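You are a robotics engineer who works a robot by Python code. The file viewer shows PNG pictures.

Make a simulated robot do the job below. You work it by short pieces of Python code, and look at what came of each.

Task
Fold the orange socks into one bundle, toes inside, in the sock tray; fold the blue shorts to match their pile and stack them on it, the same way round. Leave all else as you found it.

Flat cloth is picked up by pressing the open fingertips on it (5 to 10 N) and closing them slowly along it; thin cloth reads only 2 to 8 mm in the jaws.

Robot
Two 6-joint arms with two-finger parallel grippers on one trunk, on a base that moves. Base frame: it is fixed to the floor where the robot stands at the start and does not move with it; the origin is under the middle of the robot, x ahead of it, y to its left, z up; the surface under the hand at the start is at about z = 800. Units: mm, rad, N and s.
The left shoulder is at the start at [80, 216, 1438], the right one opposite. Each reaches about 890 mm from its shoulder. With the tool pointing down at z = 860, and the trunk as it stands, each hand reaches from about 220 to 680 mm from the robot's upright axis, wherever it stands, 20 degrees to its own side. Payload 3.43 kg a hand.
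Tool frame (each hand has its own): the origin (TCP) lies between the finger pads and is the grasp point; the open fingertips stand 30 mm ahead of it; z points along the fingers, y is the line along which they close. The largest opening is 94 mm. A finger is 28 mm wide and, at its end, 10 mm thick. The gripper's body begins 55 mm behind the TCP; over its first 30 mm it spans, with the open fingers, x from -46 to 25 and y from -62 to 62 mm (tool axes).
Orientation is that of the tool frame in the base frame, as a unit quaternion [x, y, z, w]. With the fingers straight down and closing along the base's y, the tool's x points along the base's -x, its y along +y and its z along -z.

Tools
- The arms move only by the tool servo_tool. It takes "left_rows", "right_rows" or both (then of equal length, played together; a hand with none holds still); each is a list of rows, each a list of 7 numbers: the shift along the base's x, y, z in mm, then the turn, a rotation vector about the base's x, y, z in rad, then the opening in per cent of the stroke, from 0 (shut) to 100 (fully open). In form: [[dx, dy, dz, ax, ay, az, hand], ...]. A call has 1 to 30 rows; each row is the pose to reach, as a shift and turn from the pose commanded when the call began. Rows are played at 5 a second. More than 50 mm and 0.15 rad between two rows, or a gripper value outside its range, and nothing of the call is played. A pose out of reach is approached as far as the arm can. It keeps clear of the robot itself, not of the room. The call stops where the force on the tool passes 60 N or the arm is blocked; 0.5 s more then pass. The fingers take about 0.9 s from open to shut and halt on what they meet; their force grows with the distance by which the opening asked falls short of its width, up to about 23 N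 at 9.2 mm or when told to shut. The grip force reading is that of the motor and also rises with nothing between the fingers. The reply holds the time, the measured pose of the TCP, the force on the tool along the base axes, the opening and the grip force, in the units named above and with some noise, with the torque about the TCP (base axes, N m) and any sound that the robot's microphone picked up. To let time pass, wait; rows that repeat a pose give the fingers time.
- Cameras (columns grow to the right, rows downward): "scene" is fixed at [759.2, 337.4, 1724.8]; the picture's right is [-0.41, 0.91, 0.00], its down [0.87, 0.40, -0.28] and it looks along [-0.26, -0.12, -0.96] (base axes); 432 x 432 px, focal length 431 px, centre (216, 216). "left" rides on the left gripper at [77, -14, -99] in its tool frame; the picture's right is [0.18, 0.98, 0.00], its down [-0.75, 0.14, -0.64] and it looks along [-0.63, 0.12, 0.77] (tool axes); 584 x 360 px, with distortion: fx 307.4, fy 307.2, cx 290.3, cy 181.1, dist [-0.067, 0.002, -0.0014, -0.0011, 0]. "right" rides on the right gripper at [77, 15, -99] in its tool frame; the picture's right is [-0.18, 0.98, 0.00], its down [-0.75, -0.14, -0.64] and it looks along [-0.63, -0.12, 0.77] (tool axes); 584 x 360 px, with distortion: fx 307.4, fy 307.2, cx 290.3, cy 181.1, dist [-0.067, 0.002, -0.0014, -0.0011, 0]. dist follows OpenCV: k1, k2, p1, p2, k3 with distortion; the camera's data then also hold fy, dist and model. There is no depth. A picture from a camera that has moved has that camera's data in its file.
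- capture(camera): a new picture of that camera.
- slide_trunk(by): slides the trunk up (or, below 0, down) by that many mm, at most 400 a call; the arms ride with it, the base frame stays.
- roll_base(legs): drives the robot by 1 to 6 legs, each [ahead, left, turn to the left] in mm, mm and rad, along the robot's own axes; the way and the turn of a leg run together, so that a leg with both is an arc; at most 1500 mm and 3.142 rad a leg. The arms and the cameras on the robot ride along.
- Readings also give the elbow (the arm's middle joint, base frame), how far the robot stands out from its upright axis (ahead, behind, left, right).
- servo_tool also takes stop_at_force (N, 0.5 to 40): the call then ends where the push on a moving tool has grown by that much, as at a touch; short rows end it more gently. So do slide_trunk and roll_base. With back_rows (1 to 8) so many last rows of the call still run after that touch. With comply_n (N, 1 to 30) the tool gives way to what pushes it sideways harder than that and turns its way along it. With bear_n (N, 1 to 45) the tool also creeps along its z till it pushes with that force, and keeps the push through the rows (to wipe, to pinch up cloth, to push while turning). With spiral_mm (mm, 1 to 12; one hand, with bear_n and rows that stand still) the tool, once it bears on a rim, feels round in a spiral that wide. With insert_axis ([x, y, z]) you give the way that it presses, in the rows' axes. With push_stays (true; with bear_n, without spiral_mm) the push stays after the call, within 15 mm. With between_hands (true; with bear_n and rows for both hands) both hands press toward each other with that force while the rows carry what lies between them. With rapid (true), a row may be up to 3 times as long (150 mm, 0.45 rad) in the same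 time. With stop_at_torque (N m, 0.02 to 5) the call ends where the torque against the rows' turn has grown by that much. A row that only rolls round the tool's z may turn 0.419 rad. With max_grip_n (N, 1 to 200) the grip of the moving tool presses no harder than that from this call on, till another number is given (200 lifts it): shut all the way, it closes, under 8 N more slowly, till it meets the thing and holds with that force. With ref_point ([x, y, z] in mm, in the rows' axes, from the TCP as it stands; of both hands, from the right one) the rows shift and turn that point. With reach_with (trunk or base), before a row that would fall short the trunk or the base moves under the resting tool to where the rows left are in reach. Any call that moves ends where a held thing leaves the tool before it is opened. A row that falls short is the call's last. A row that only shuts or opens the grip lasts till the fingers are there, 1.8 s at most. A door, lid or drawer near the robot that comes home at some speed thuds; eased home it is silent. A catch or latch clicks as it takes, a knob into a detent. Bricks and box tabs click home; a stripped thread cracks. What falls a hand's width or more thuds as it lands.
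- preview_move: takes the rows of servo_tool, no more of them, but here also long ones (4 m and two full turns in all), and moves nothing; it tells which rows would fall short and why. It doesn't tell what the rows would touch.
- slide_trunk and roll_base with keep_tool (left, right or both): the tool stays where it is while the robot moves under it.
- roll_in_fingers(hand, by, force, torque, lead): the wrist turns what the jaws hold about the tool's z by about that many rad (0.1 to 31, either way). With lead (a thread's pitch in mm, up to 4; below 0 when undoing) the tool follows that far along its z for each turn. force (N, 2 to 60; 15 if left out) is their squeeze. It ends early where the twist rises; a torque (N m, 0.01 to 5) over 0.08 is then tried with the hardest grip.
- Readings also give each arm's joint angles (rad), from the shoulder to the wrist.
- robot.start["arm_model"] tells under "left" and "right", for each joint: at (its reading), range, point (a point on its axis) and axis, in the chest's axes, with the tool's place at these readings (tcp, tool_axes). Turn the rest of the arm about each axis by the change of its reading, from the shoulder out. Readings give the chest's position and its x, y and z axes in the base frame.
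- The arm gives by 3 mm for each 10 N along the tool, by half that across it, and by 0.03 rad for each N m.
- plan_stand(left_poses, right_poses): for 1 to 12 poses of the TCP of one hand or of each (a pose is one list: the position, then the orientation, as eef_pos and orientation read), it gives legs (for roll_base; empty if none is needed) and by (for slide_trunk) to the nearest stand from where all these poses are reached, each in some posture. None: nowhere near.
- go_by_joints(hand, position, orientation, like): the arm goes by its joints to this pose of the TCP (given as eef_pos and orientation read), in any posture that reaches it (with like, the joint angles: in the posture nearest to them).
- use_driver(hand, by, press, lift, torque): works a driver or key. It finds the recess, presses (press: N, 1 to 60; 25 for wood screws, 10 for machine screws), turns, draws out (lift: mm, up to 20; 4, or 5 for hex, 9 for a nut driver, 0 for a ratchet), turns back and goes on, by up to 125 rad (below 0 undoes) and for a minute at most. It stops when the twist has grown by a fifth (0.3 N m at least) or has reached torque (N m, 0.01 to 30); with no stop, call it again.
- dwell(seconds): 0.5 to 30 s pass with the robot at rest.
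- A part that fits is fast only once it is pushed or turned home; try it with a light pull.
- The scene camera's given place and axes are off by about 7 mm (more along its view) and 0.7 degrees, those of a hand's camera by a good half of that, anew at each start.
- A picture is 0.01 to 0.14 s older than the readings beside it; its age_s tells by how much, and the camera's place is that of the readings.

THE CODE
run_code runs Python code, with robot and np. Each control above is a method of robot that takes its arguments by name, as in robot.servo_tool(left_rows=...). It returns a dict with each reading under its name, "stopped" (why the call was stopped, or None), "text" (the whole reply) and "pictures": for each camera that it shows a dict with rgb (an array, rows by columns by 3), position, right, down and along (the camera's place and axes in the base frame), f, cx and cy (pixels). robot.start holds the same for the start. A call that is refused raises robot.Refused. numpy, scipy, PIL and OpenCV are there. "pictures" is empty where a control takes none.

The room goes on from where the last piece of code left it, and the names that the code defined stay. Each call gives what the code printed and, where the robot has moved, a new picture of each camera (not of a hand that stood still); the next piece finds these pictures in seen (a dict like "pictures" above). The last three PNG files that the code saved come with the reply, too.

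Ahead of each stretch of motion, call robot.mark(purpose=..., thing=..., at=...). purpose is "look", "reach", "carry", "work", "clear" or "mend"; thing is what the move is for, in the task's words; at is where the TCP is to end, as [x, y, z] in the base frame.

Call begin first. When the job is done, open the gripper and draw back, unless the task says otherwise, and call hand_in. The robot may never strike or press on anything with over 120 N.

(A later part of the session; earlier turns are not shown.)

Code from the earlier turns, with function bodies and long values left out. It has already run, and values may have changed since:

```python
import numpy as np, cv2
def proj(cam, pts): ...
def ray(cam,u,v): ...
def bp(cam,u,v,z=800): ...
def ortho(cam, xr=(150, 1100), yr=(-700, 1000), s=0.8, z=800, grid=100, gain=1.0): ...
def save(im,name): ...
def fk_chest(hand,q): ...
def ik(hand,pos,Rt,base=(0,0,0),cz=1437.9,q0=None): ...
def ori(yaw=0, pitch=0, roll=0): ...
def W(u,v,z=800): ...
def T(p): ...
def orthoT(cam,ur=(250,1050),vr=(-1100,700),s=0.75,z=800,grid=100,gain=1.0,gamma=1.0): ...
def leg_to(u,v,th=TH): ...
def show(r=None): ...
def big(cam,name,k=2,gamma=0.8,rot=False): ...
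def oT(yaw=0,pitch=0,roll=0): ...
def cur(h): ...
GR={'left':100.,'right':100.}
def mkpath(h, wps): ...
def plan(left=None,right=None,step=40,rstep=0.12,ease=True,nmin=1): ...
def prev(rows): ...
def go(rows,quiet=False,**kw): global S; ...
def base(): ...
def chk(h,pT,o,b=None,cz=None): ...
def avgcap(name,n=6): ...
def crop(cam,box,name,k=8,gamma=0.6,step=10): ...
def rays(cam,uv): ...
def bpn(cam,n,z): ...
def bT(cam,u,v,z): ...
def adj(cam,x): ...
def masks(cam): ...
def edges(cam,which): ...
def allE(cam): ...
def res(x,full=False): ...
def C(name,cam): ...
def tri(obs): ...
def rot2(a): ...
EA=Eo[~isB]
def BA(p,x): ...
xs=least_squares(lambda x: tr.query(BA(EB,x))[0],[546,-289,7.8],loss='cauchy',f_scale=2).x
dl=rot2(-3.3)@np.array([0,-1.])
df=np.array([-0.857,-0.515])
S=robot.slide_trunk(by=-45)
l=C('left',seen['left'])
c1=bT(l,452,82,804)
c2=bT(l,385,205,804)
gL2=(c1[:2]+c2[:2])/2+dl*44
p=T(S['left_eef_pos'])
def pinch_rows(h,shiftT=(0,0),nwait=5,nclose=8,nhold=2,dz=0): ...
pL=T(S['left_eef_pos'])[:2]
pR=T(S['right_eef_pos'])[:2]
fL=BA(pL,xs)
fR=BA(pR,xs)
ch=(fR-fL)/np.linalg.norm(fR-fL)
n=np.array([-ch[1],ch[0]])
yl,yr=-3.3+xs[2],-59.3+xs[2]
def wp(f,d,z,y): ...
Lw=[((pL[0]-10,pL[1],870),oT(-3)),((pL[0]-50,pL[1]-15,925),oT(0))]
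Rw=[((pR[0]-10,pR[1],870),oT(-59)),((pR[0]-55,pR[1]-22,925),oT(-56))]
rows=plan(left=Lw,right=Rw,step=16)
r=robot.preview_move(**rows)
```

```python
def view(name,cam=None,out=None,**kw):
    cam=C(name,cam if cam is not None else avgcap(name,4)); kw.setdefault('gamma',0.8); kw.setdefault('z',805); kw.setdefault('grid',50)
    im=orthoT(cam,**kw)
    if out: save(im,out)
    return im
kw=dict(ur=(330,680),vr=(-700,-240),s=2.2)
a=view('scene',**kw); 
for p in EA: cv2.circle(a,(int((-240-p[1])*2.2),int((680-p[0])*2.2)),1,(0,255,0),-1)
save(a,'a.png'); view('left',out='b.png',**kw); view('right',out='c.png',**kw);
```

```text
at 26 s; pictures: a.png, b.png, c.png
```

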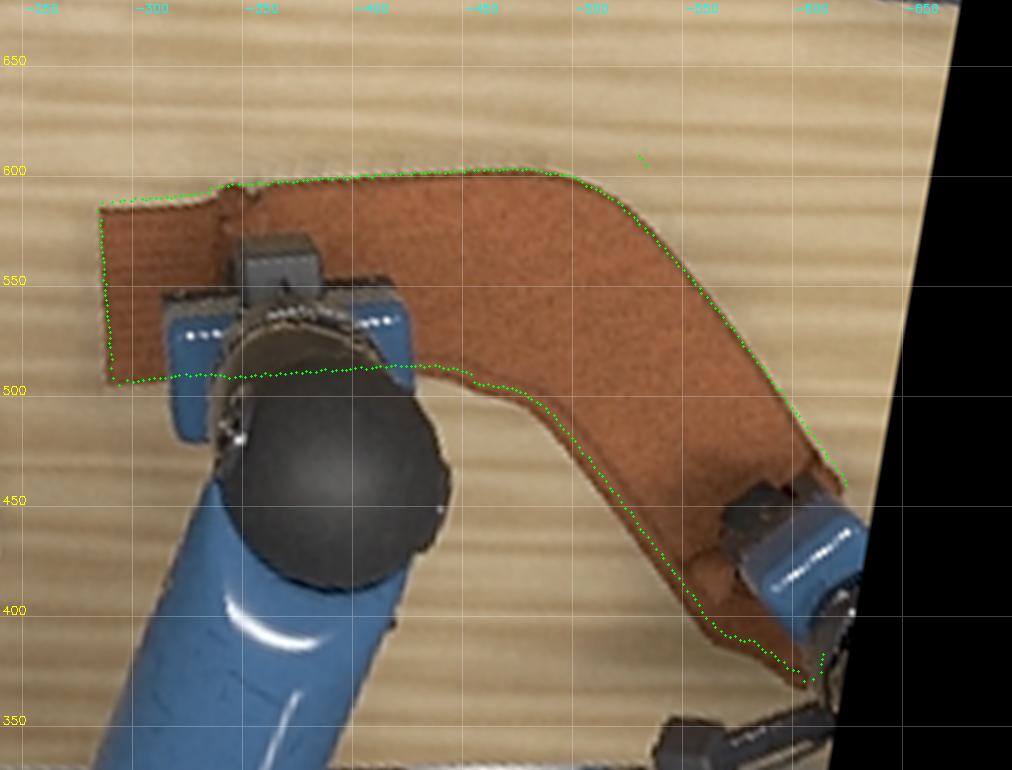

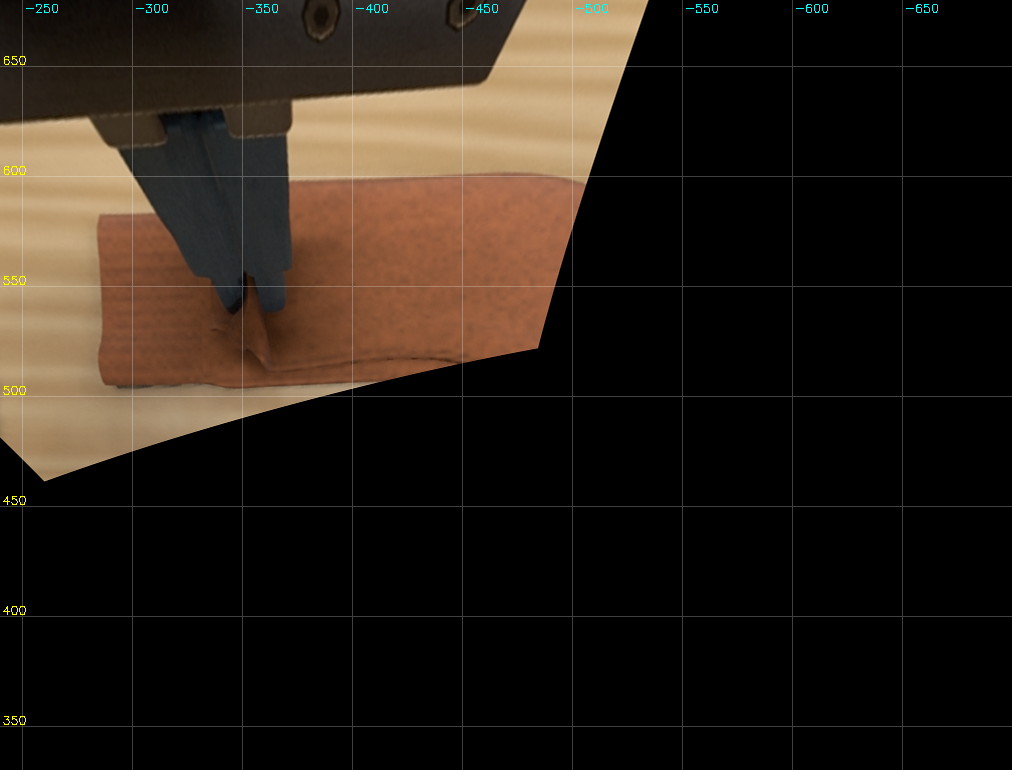

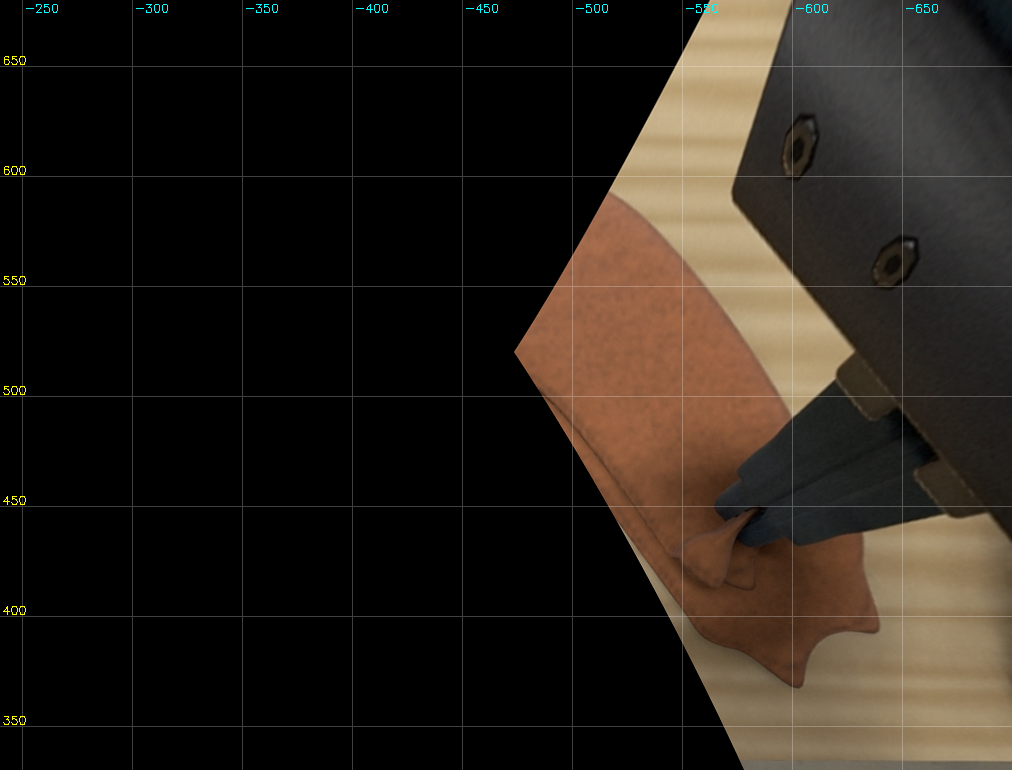

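```python
dl2=rot2(xs[2])@dl; df2=rot2(xs[2])@df
pL=T(S['left_eef_pos']); pR=T(S['right_eef_pos'])
eL=pL[:2]-dl2*27-n*3; eR=pR[:2]+df2*27-n*3
robot.mark(purpose='clear',thing='orange socks',at=W(*eL,865).round().tolist())
rows=plan(left=[((*eL,836),None,62)],right=[((*eR,835.5),None,62)],step=4,ease=False)
for k in rows:
    last=rows[k][-1]
    rows[k]+=[last,last]+[[last[0],last[1],last[2]+dz,*last[3:]] for dz in (10,25,35)]
go(rows)
view('left',out='b.png',**kw); view('right',out='c.png',**kw);
```

```text
left T [ 546.5 -327.2  870.5] ypr [ 4.5 -0.5 -0.2] F [-0.7, 0.7, 1.3] w 58.2 gf 0.1 q [-0.283, -0.026, 0.0, 1.857, 0.007, -1.836, 0.363]
right T [ 423.3 -600.5  870.3] ypr [-50.7  -0.4   0.1] F [-1.5, 1.3, -0.4] w 58.2 gf 0.2 q [-0.283, -0.389, 0.0, 2.176, 0.007, -1.787, 1.169]
base [ 137.4 -448.7] 0.26 chest z 1393.0 t 29.3 stopped None
at 29 s; pictures: scene, right, left, b.png, c.png
```

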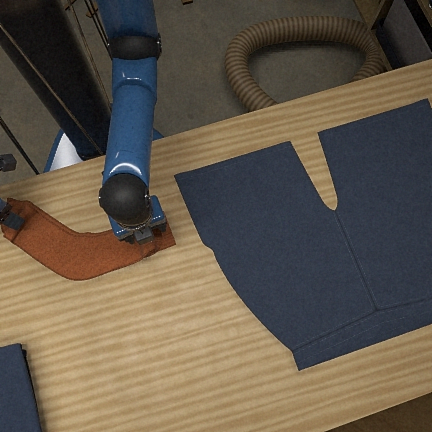

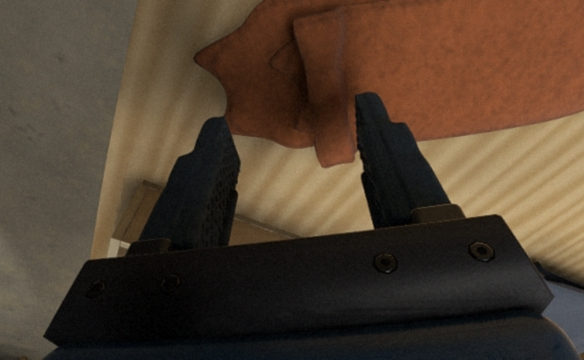

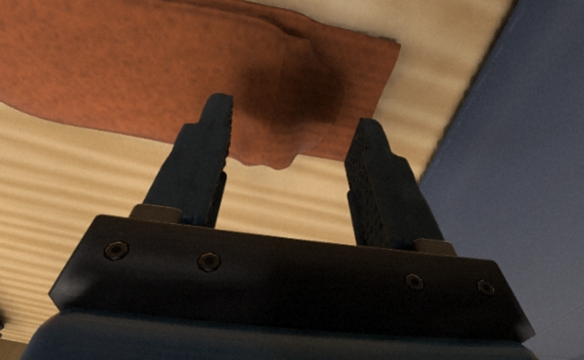

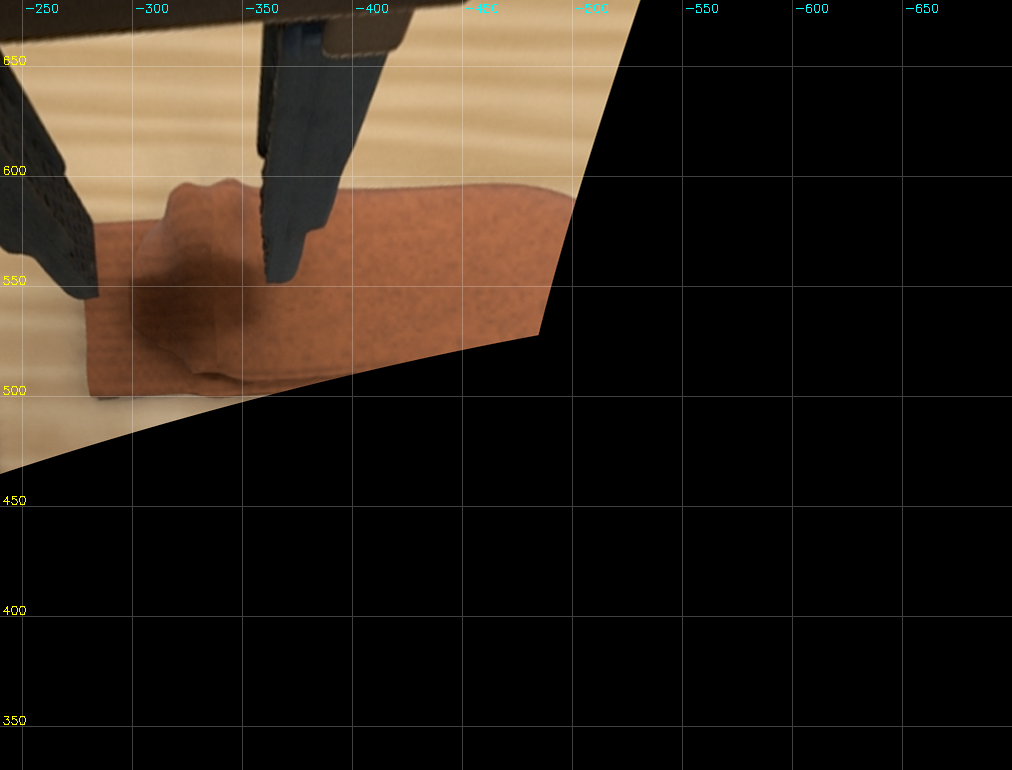

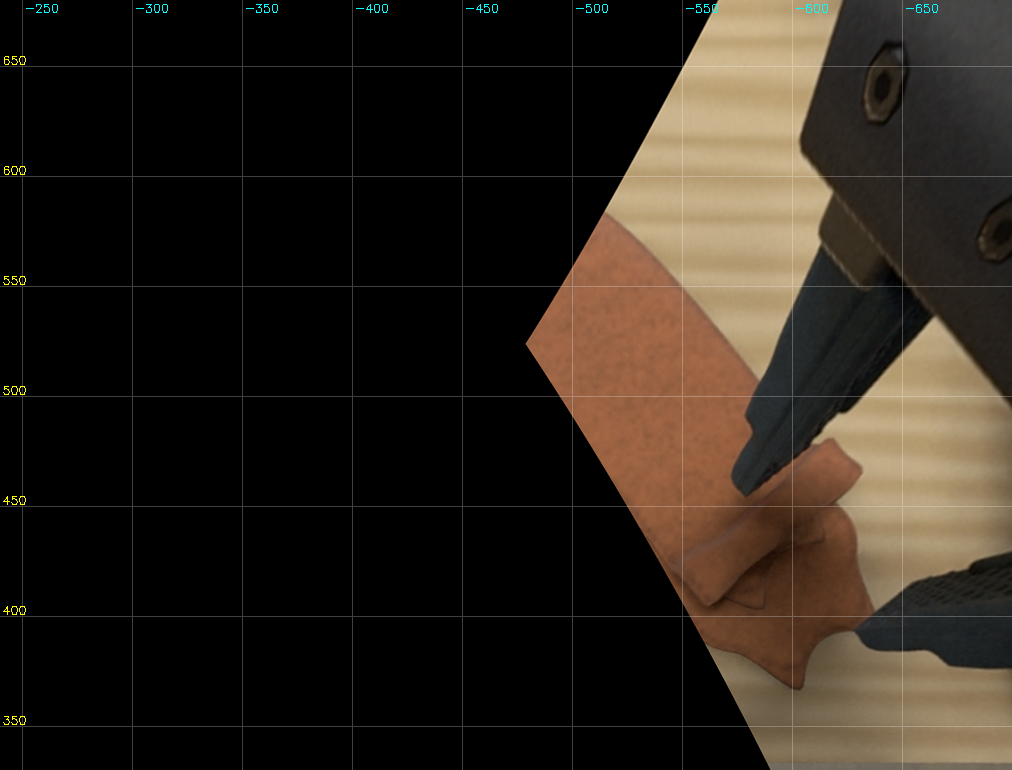

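```python
P3={k:avgcap(k,6) for k in ['scene','left','right']}
crop(P3['right'],(170,0,440,200),'a.png',k=5,gamma=0.55)
crop(P3['left'],(170,0,440,200),'b.png',k=5,gamma=0.55)
crop(P3['scene'],(0,180,200,300),'c.png',k=7,gamma=0.6);
```

```text
at 29 s; pictures: a.png, b.png, c.png
```

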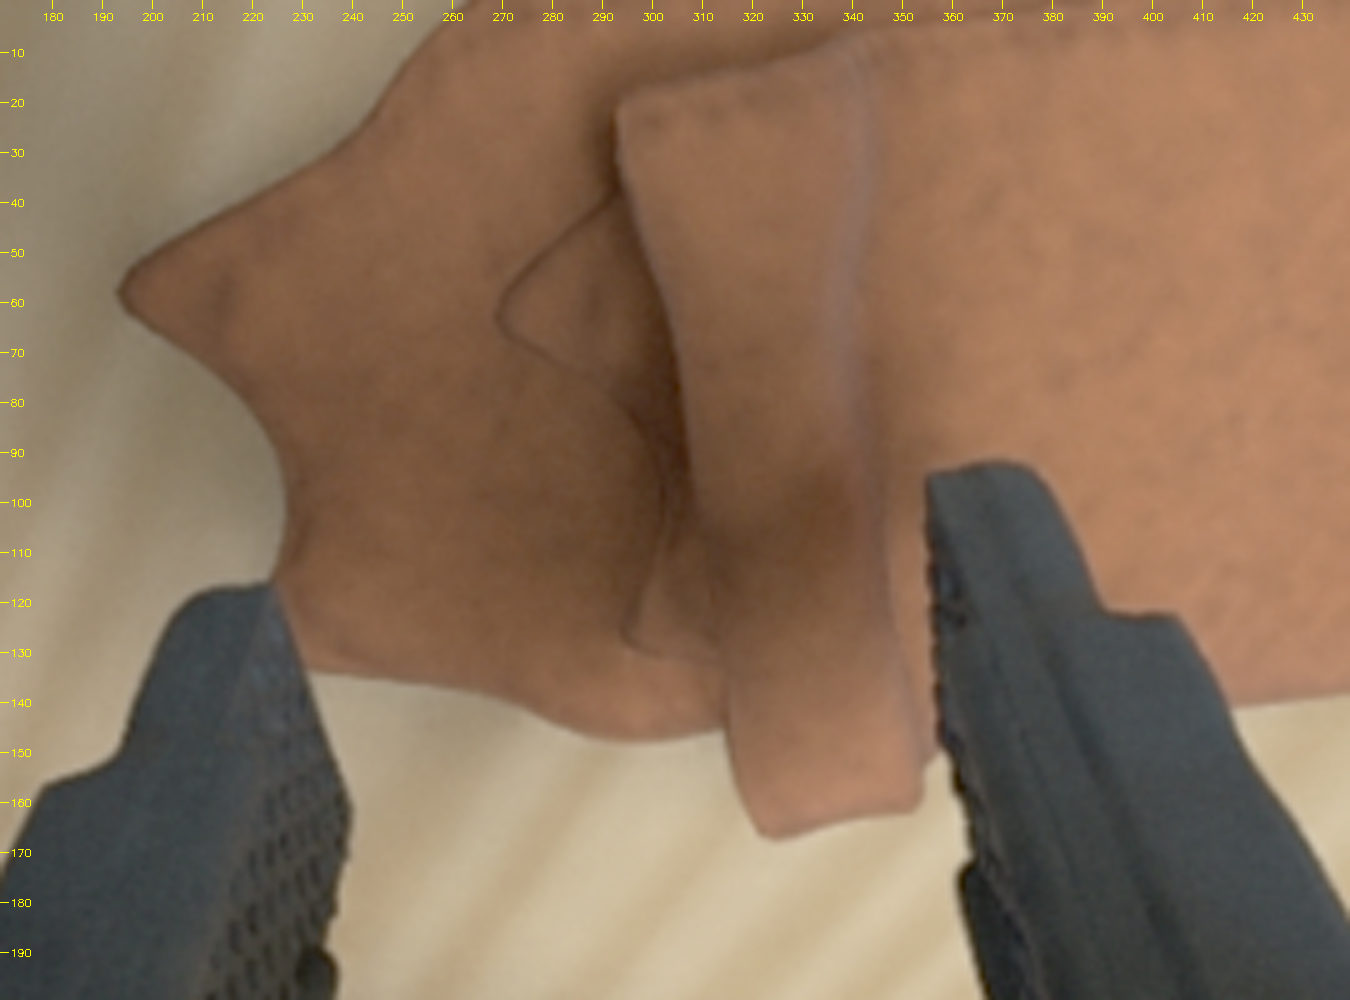

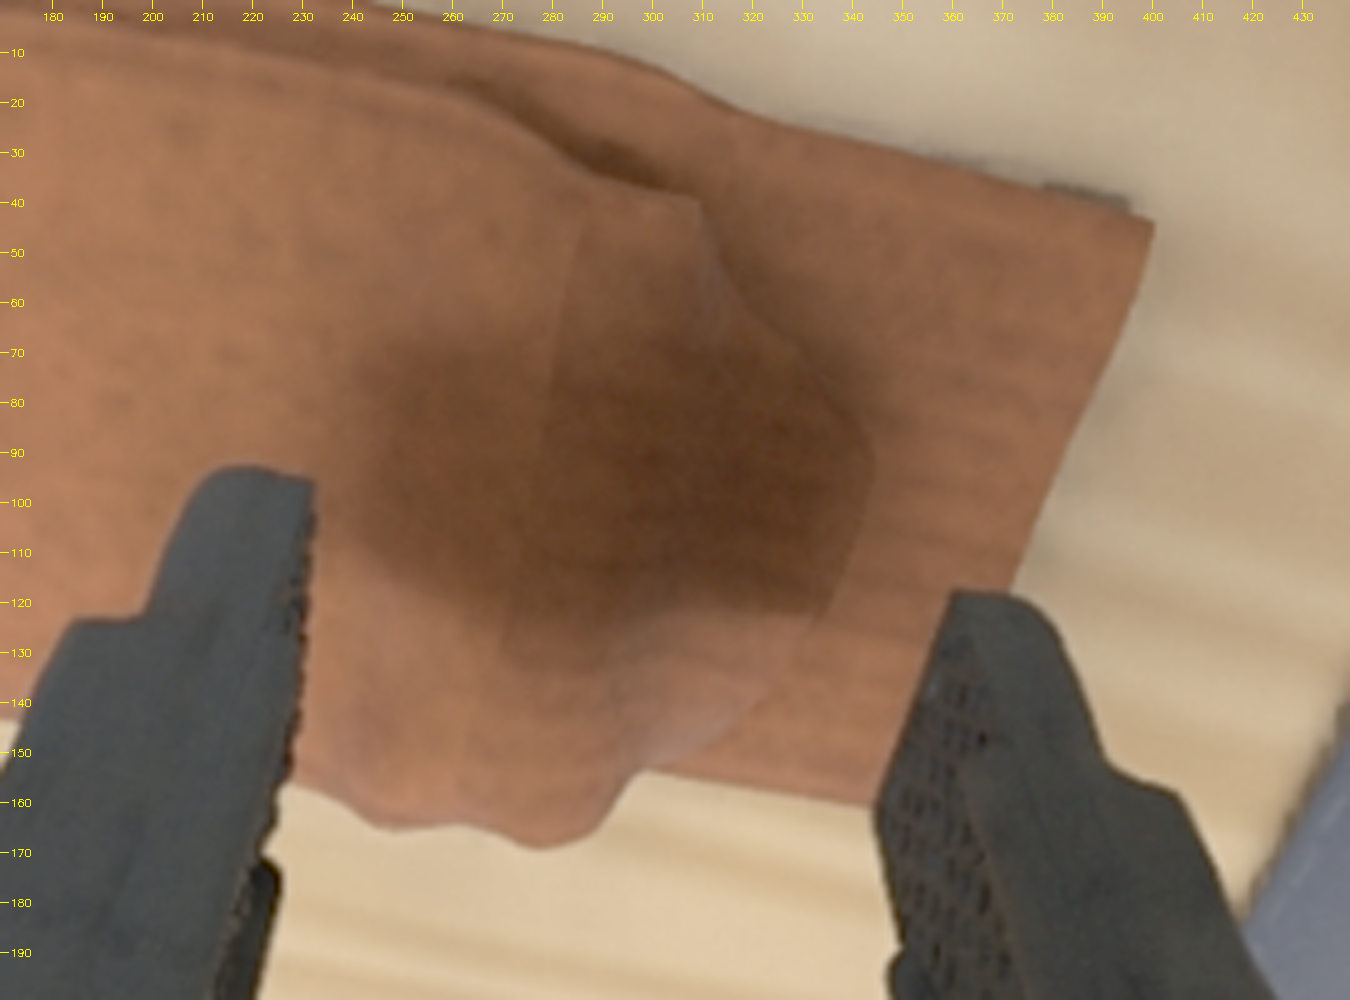

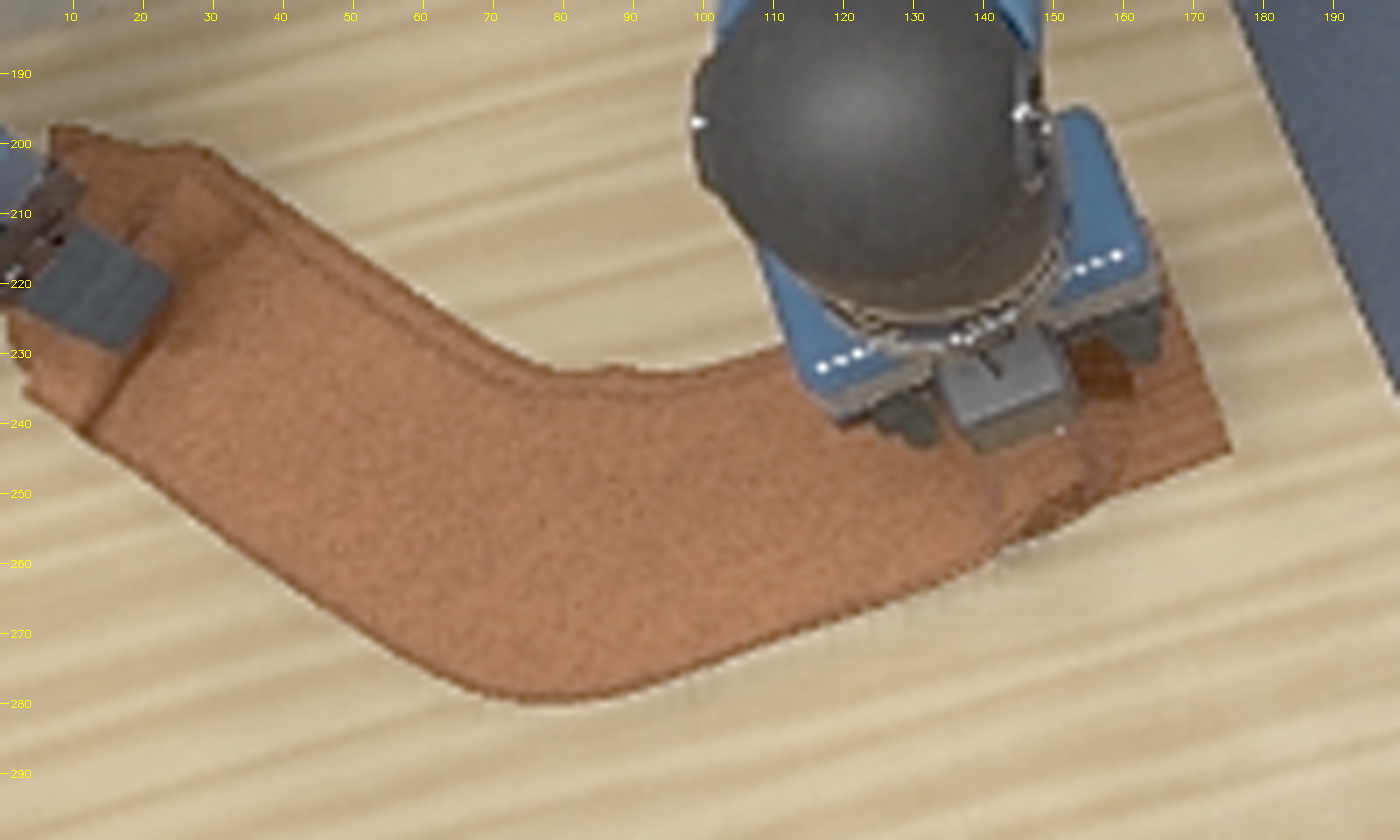

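```python
s3=C('scene',P3['scene']); l3=C('left',P3['left']); r3=C('right',P3['right'])
print('A cuff',bT(l3,400,44,804),bT(s3,175.3,243.5,804),'B end',bT(l3,344,92,810))
print('A toe notch',bT(r3,227,100,804),'horn',bT(r3,193,58,804),'B notch',bT(r3,302,100,807),'lump',bT(r3,345,90,808))
E=T(bpn(s3,rays(s3,edges(P3['scene'],'o')),806))[:,:2]
def fitline(m):
    p=E[m]; c=p.mean(0); d=np.linalg.svd(p-c)[2][0]; return c.round(1),d.round(3)
print(fitline((E[:,1]<-370)&(E[:,1]>-460)&(E[:,0]>570)),fitline((E[:,1]<-385)&(E[:,1]>-430)&(E[:,0]<530)))
print(fitline((E[:,1]<-545)&(E[:,0]>480)&(E[:,0]<560)),fitline((E[:,1]>-555)&(E[:,0]>405)&(E[:,0]<480)))
cuff=np.array([540,-279.]); Cb=np.array([551,-489.]); notch=np.array([394,-617.])
e1=(cuff-Cb)/np.linalg.norm(cuff-Cb); e2=(notch-Cb)/np.linalg.norm(notch-Cb); L1=np.linalg.norm(cuff-Cb); L2=np.linalg.norm(notch-Cb); print(L1,L2,e1,e2)
over=55
Pa=Cb+e1*(L1-over-35); Pb=Cb+e2*(L2-35+10); m=(Pb-Pa)/np.linalg.norm(Pb-Pa); mid=(Pa+Pb)/2
def refl(p): return p-2*((p-mid)@m)*m-10*m
e1f=e1-2*(e1@m)*m
G=cuff-e1*74; Gf=refl(G); print('G',G,'Gf',Gf,'cuff end',refl(cuff),'dir',e1f,'m',m)
yawf=np.degrees(np.arctan2(e1f[0],-e1f[1])); print(yawf)
for h in ['left','right']:
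    for t in [0,25,35]: print(h,t,chk(h,(*(Gf+e1f*30*np.sin(np.radians(t))),845),oT(yawf,0,t)))
```

```text
A cuff [ 500.  -280.9  804. ] [ 579.2 -276.9  804. ] B end [ 530.8 -301.3  810. ]
A toe notch [ 391.7 -617.8  804. ] horn [ 366.5 -603.7  804. ] B notch [ 429.2 -595.5  807. ] lump [ 446.7 -578.3  808. ]
(array([ 595.9, -414.1]), array([-0.04 ,  0.999])) (array([ 505.7, -417.6]), array([-0.078, -0.997]))
(array([ 518.5, -575. ]), array([0.778, 0.629])) (array([ 442.9, -516. ]), array([-0.774, -0.633]))
210.28789789238942 202.5660386145713 [-0.05230924  0.99863093] [-0.77505588 -0.63189269]
G [ 543.87088372 -352.89868916] Gf [ 404.17598901 -600.01958648] cuff end [ 338.86424757 -634.81005111] dir [-0.8825911  -0.47014141] m [-0.49210495 -0.87053588]
-61.956523590682345
left 0 (array([-1.1 ,  0.16,  0.  ,  1.56,  0.  , -1.72,  0.02]), np.float64(0.0))
left 25 (array([-1.34,  0.2 ,  0.  ,  1.45, -0.43, -1.74,  0.2 ]), np.float64(0.0))
left 35 (array([-1.42,  0.23,  0.  ,  1.34, -0.59, -1.76,  0.27]), np.float64(0.0))
right 0 (array([-0.33, -0.45,  0.  ,  2.13,  0.  , -1.69,  1.41]), np.float64(0.0))
right 25 (array([-0.17, -0.73,  0.  ,  2.2 ,  0.15, -1.06,  1.21]), np.float64(0.0))
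right 35 (array([-0.01, -0.81,  0.  ,  2.17,  0.36, -0.84,  0.92]), np.float64(0.0))
at 29 s; pictures: none, as the robot has not moved
```

```python
g1=cuff-e1*(12+33); print(g1)
robot.mark(purpose='reach',thing='cuffs of the orange socks',at=W(*g1,834).round().tolist())
rows=plan(left=[((552,-250,905),oT(2),70),((565,-130,925),oT(0),70),((570,-90,925),oT(0),70)],
          right=[((470,-520,885),oT(-35),65),((535,-345,875),oT(0,0,-1.5),70),((*g1,843),oT(3,0,-1.5),70)],step=32)
r=robot.preview_move(**rows); print(len(rows['left_rows']),r['text'])
if 'every row' in r['text']: go(rows)
```

```text
[ 542.35391577 -323.93839206]
12 every row is in reach
left T [569.9 -89.3 924.9] ypr [ 0.4  0.1 -0. ] F [-0.1, -0.2, 1.5] w 64.0 gf 0.0 q [0.38, 0.103, 0.0, 1.881, 0.002, -1.984, -0.375]
right T [ 543.1 -323.3  843.1] ypr [ 2.9 -0.1 -1.8] F [-0.8, 0.1, 0.2] w 64.3 gf 0.1 q [-0.813, 0.337, 0.0, 1.302, -0.021, -1.663, 0.763]
base [ 137.5 -448.6] 0.26 chest z 1393.0 t 32.2 stopped None
at 32 s; pictures: scene, right, left
```

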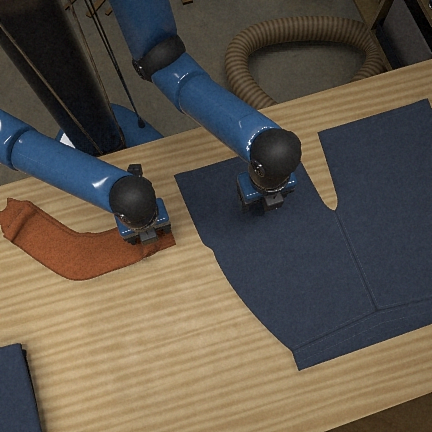

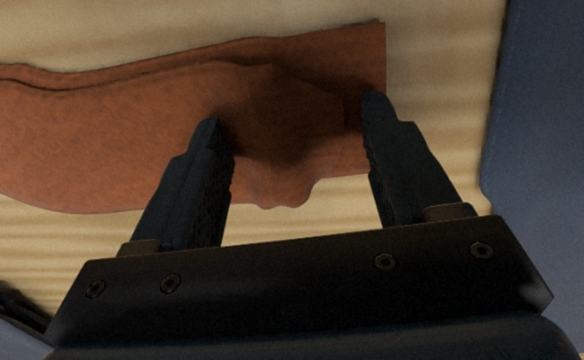

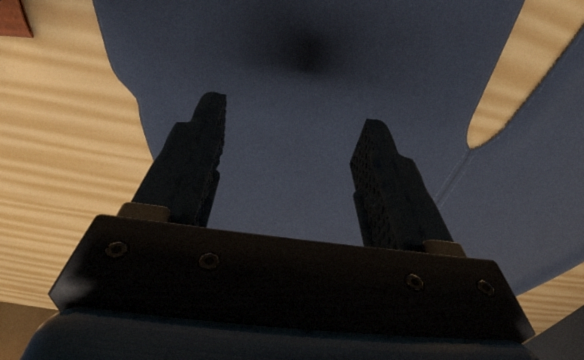

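```python
def pinch(h,shiftT,pre=(0,0,-6),nwait=7,nclose=9,dz=-1,nhold=2):
    g0=GR[h]; p0=W(*pre); d=W(shiftT[0],shiftT[1],dz)
    rows=[[*map(float,p0),0,0,0,g0]]*nwait
    for i in range(1,nclose+1): rows.append([*map(float,p0+d*i/nclose),0,0,0,float(g0*(1-i/nclose))])
    return rows+[rows[-1]]*nhold
go(dict(right_rows=pinch('right',-e1*26,pre=(0,-3,-6))),bear_n=10)
cr=avgcap('right',4); crop(cr,(150,0,450,220),'a.png',k=4,gamma=0.55);
```

```text
left T [569.3 -89.5 925.1] ypr [ 0.4  0.1 -0. ] F [-0.7, 0.3, 1.5] w 64.0 gf 0.0 q [0.38, 0.101, 0.0, 1.883, 0.0, -1.983, -0.374]
right T [ 544.5 -349.9  833. ] ypr [ 2.9  0.  -1.4] F [-3.2, 2.0, 11.1] w 8.0 gf 19.2 q [-0.768, 0.281, 0.0, 1.351, -0.019, -1.649, 0.717]
base [ 137.5 -448.6] 0.26 chest z 1393.0 t 35.9 stopped None
at 36 s; pictures: scene, right, a.png
```

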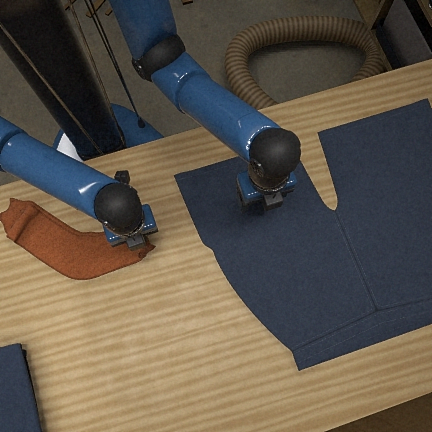

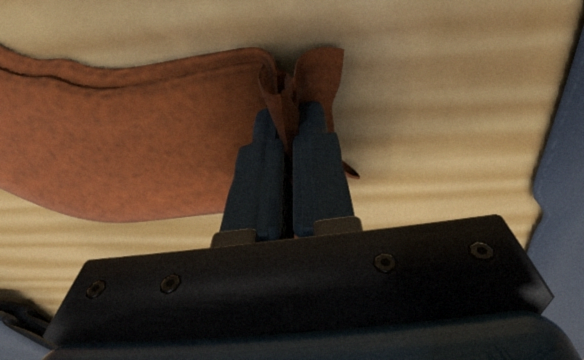

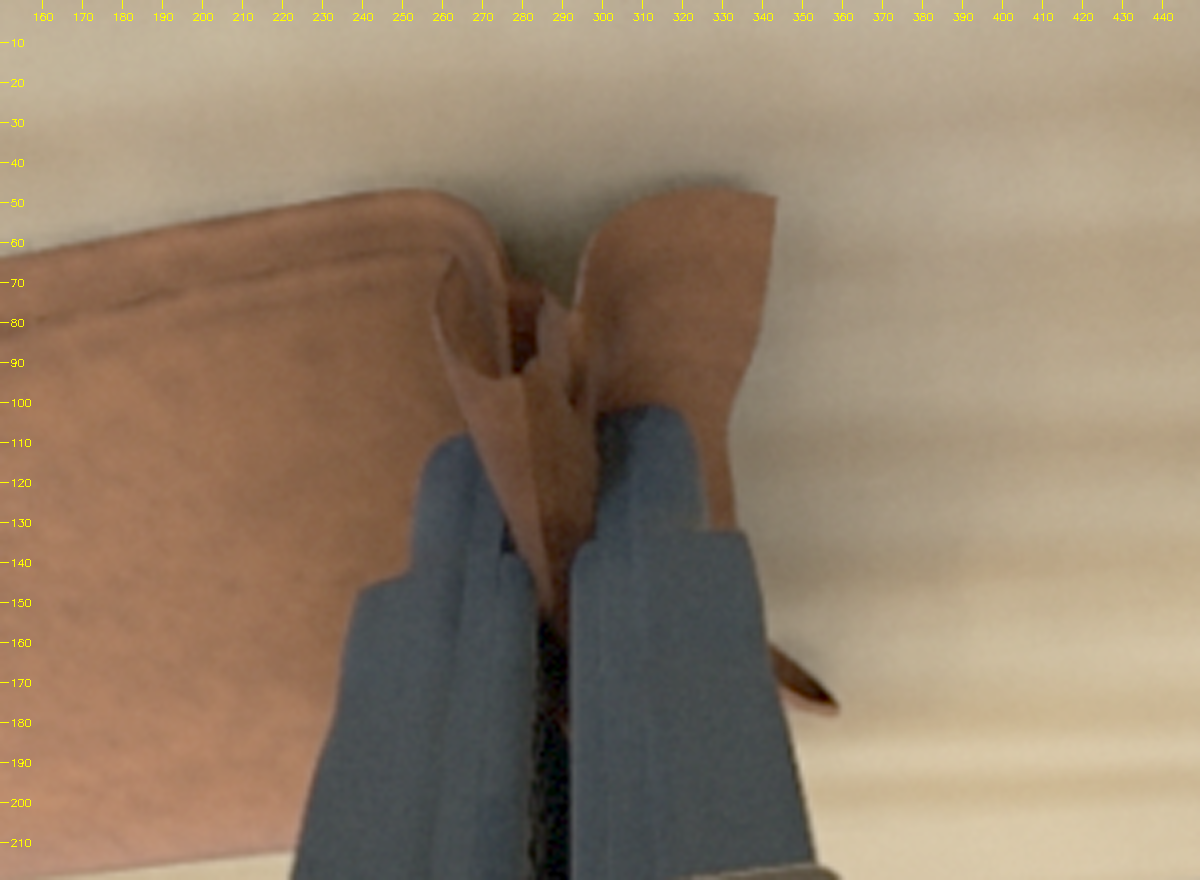

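```python
def tipwp(tip,o,g=None):
    zt=T(o.apply([0,0,1])); return (tuple(np.array(tip,float)-30*zt),o,g)
G=T(S['right_eef_pos'])[:2]
wps=[]
for t,h,yf,ro in [(0.04,28,0.03,0),(0.16,60,0.18,2),(0.35,85,0.42,8),(0.55,92,0.68,16),(0.75,80,0.88,25),(0.9,58,1,32),(1.0,33,1,35)]:
    p=G+(Gf-G)*t; wps.append(tipwp((*p,800+h),oT(3+(yawf-3)*yf,0,ro)))
rows=plan(right=wps,step=17,rstep=0.1)
r=robot.preview_move(**rows); print(len(rows['right_rows']),r['text'])
if 'every row' in r['text']:
    robot.mark(purpose='work',thing='orange socks',at=W(*wps[-1][0]).round().tolist())
    go(rows)
    cr=avgcap('right',4); big(cr,'a.png',k=2.3,gamma=0.6)
    view('scene',out='b.png',ur=(300,650),vr=(-700,-380),s=3,z=810)
```

```text
22 every row is in reach
left T [569.7 -89.4 924.8] ypr [ 0.4  0.1 -0. ] F [-0.6, 0.3, 1.3] w 64.0 gf 0.1 q [0.38, 0.101, 0.0, 1.883, 0.0, -1.983, -0.374]
right T [ 388.2 -610.7  852.9] ypr [-62.1   0.   34.7] F [-1.3, 1.5, 0.1] w 7.7 gf 18.2 q [0.065, -0.812, 0.0, 2.196, 0.396, -0.888, 0.846]
base [ 137.5 -448.6] 0.26 chest z 1393.0 t 40.7 stopped None
at 42 s; pictures: scene, right, a.png, b.png
```

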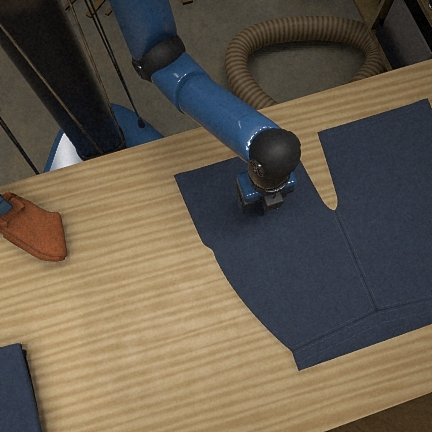

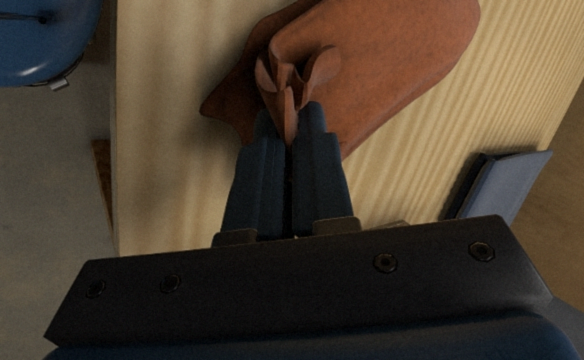

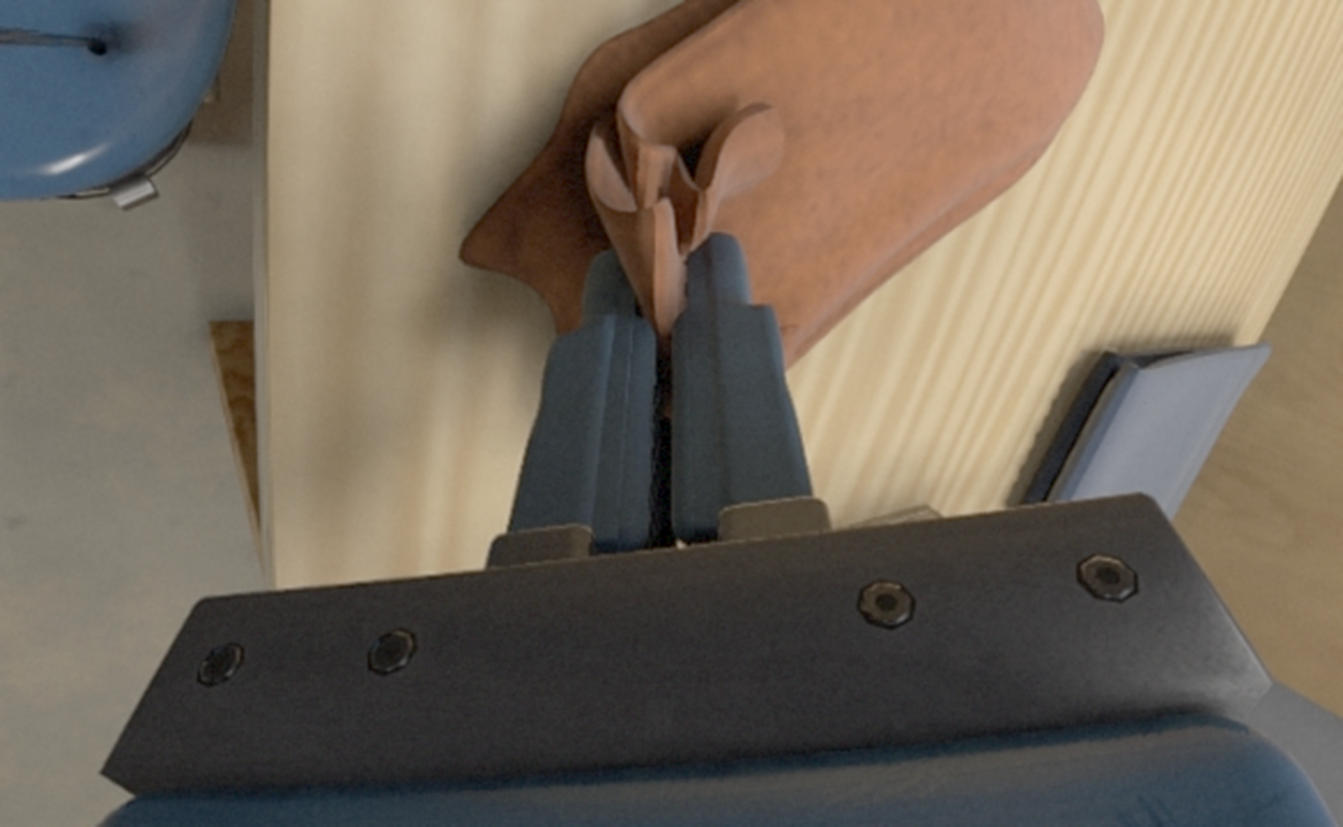

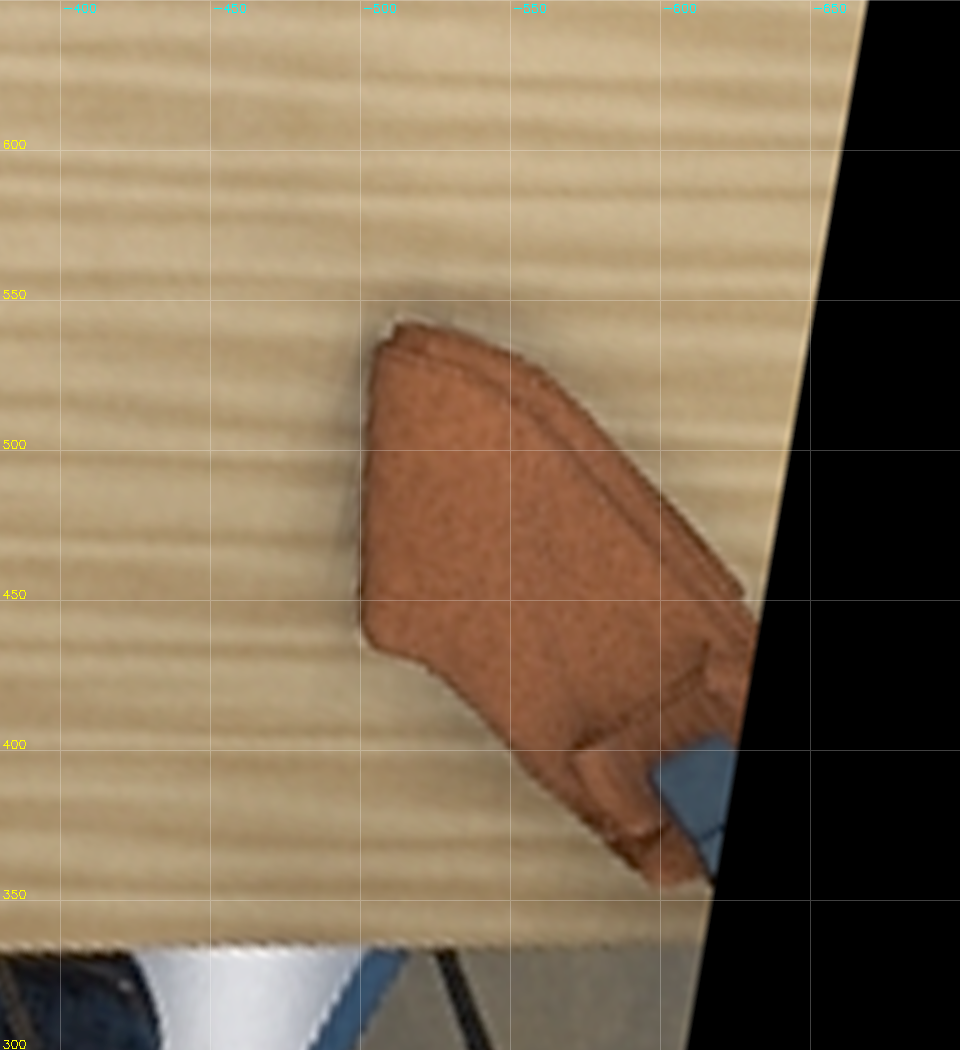

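```python
p=T(S['right_eef_pos']); f3=np.r_[e1f,0]
robot.mark(purpose='clear',thing='orange socks',at=W(*(p+f3*35+[0,0,50])).round().tolist())
rows=plan(right=[(tuple(p+f3*25+[0,0,14]),None,55)],step=6,ease=False)
last=rows['right_rows'][-1]; rows['right_rows']+=[last]
for k in (1,2,3):
    d=W(*(f3*4*k+[0,0,12*k])); rows['right_rows'].append([last[0]+d[0],last[1]+d[1],last[2]+d[2],*last[3:]])
go(rows)
cr=avgcap('right',4); big(cr,'a.png',k=2.3,gamma=0.6)
view('scene',out='b.png',ur=(300,650),vr=(-700,-380),s=3,z=810);
```

```text
left T [569.8 -89.7 924.8] ypr [ 0.4  0.1 -0. ] F [-0.6, 0.4, 1.3] w 64.0 gf 0.0 q [0.38, 0.101, 0.0, 1.883, 0.0, -1.983, -0.374]
right T [ 375.5 -617.7  861. ] ypr [-62.   -0.   34.6] F [-1.0, 2.2, 0.3] w 41.9 gf 0.1 q [0.194, -0.852, 0.0, 2.231, 0.459, -0.939, 0.698]
base [ 137.4 -448.7] 0.26 chest z 1393.0 t 42.9 stopped None
at 43 s; pictures: scene, right, a.png, b.png
```

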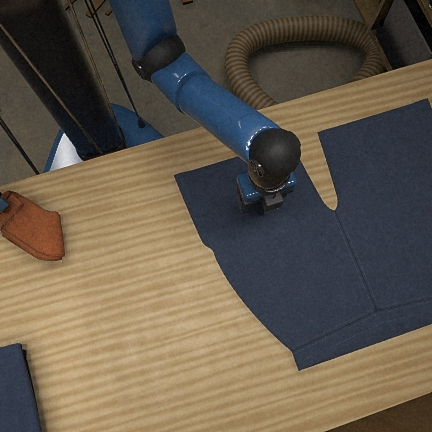

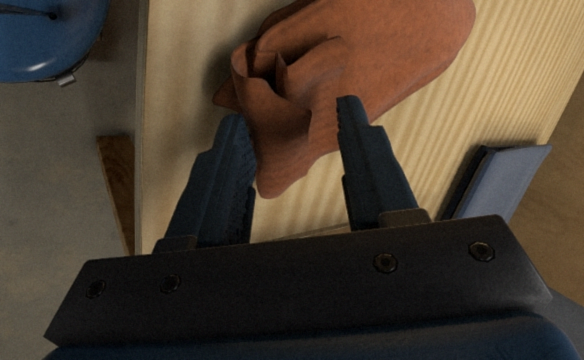

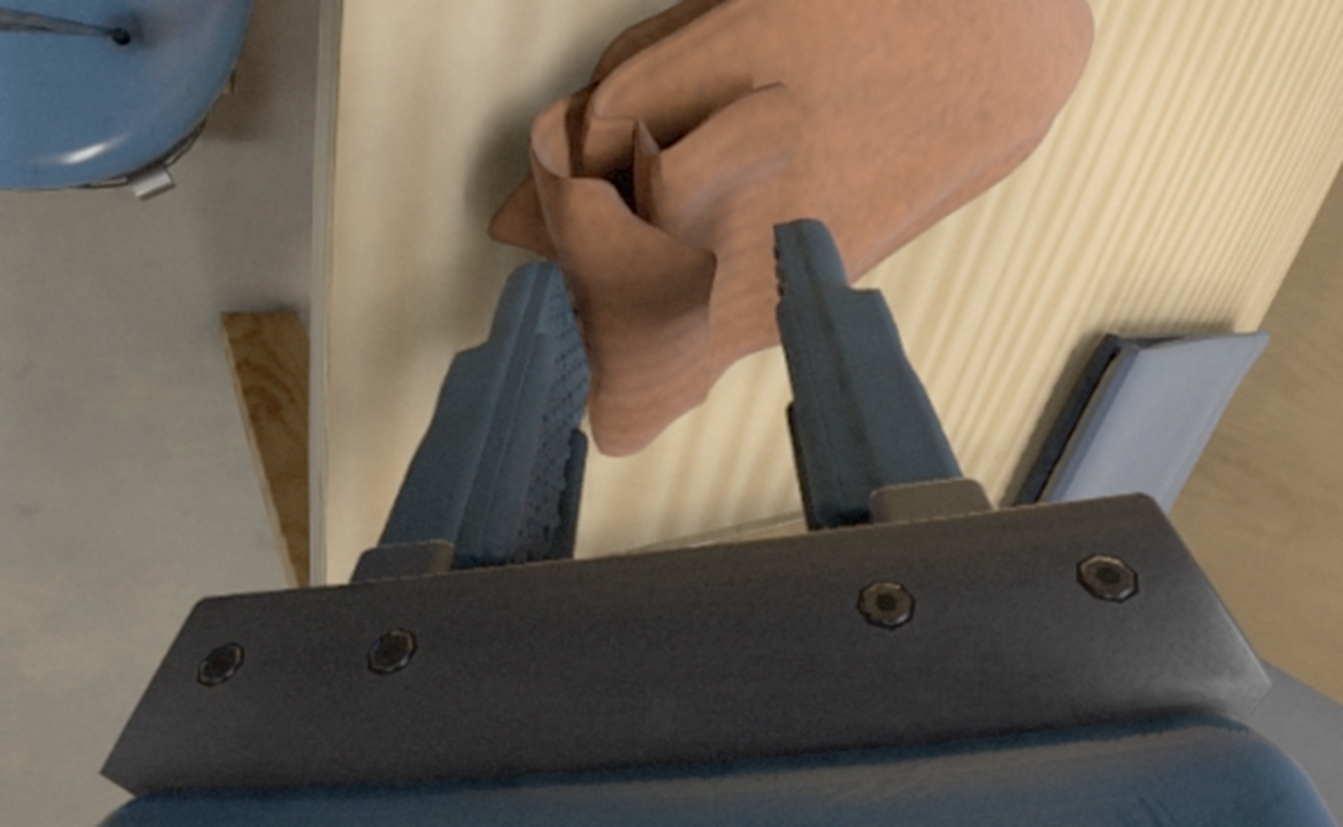

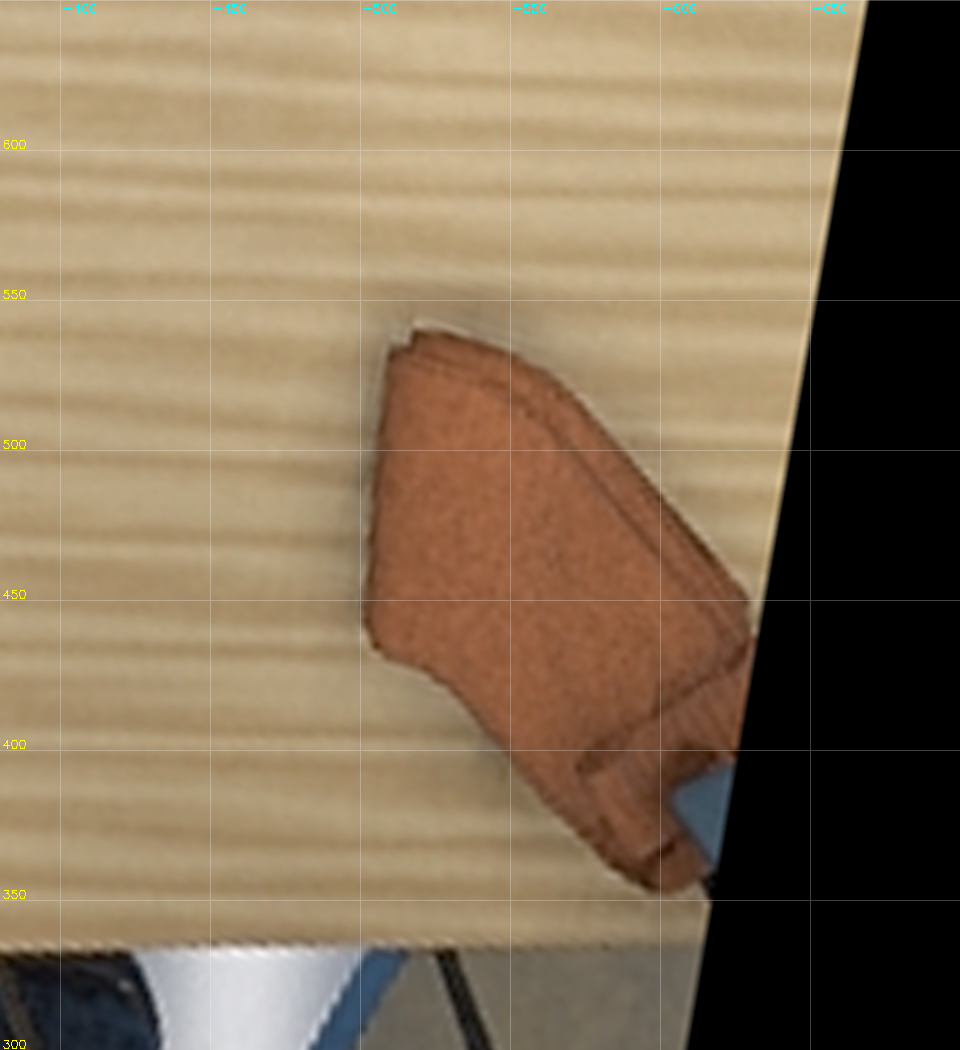

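```python
print(S['text']); print(np.round(rows['right_rows'],1))
```

```text
clock: 42.9
left_eef_pos: [482.3, 316.3, 924.8]
left_orientation: [-0.363, 0.932, 0.0, 0.001]
left_ft_force: [-0.6, 0.4, 1.3]
left_wrist_torque: [-0.03, -0.22, 0.04]
left_grip_width: 64.0
left_gripper_force: 0.0
left_joint angles: [0.38, 0.101, 0.0, 1.883, 0.0, -1.983, -0.374]
left_elbow: [347.9, 41.0, 1036.0]
right_eef_pos: [693.1, -205.4, 861.0]
right_orientation: [0.164, 0.941, 0.293, 0.051]
right_ft_force: [-1.0, 2.2, 0.3]
right_wrist_torque: [-0.16, -0.04, -0.02]
right_grip_width: 41.9
right_gripper_force: 0.1
right_joint angles: [0.194, -0.852, 0.0, 2.231, 0.459, -0.939, 0.698]
right_elbow: [393.0, -473.0, 1127.0]
right hand out of reach, approached as far as the arm can: row 4 (row 4: the arm would meet the robot's body; short by 7.0 mm and 0.0 rad)
right joints allow a turn about the tool's z of: [0.0, -3.665]
trunk travel left (down, up): [-725.0, 115.0]
robot x, y, heading: [403.2, -240.1, 0.741]
stands out: [480.0, 360.0, 410.0, 380.0]
chest position: [401.5, -238.1, 1393.0]
chest axes: [[0.7405, 0.6721, -0.0001], [-0.6721, 0.7405, -0.0001], [0.0, 0.0001, 1.0]]
[[ -1.7  -4.7   2.8   0.    0.    0.   11. ]
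 [ -3.4  -9.4   5.6   0.    0.    0.   22. ]
 [ -5.1 -14.1   8.4   0.    0.    0.   33. ]
 [ -6.8 -18.8  11.2   0.    0.    0.   44. ]
 [ -8.5 -23.5  14.    0.    0.    0.   55. ]
 [ -8.5 -23.5  14.    0.    0.    0.   55. ]
 [ -9.8 -27.3  26.    0.    0.    0.   55. ]
 [-11.2 -31.1  38.    0.    0.    0.   55. ]
 [-12.5 -34.8  50.    0.    0.    0.   55. ]]
at 43 s; pictures: none, as the robot has not moved
```

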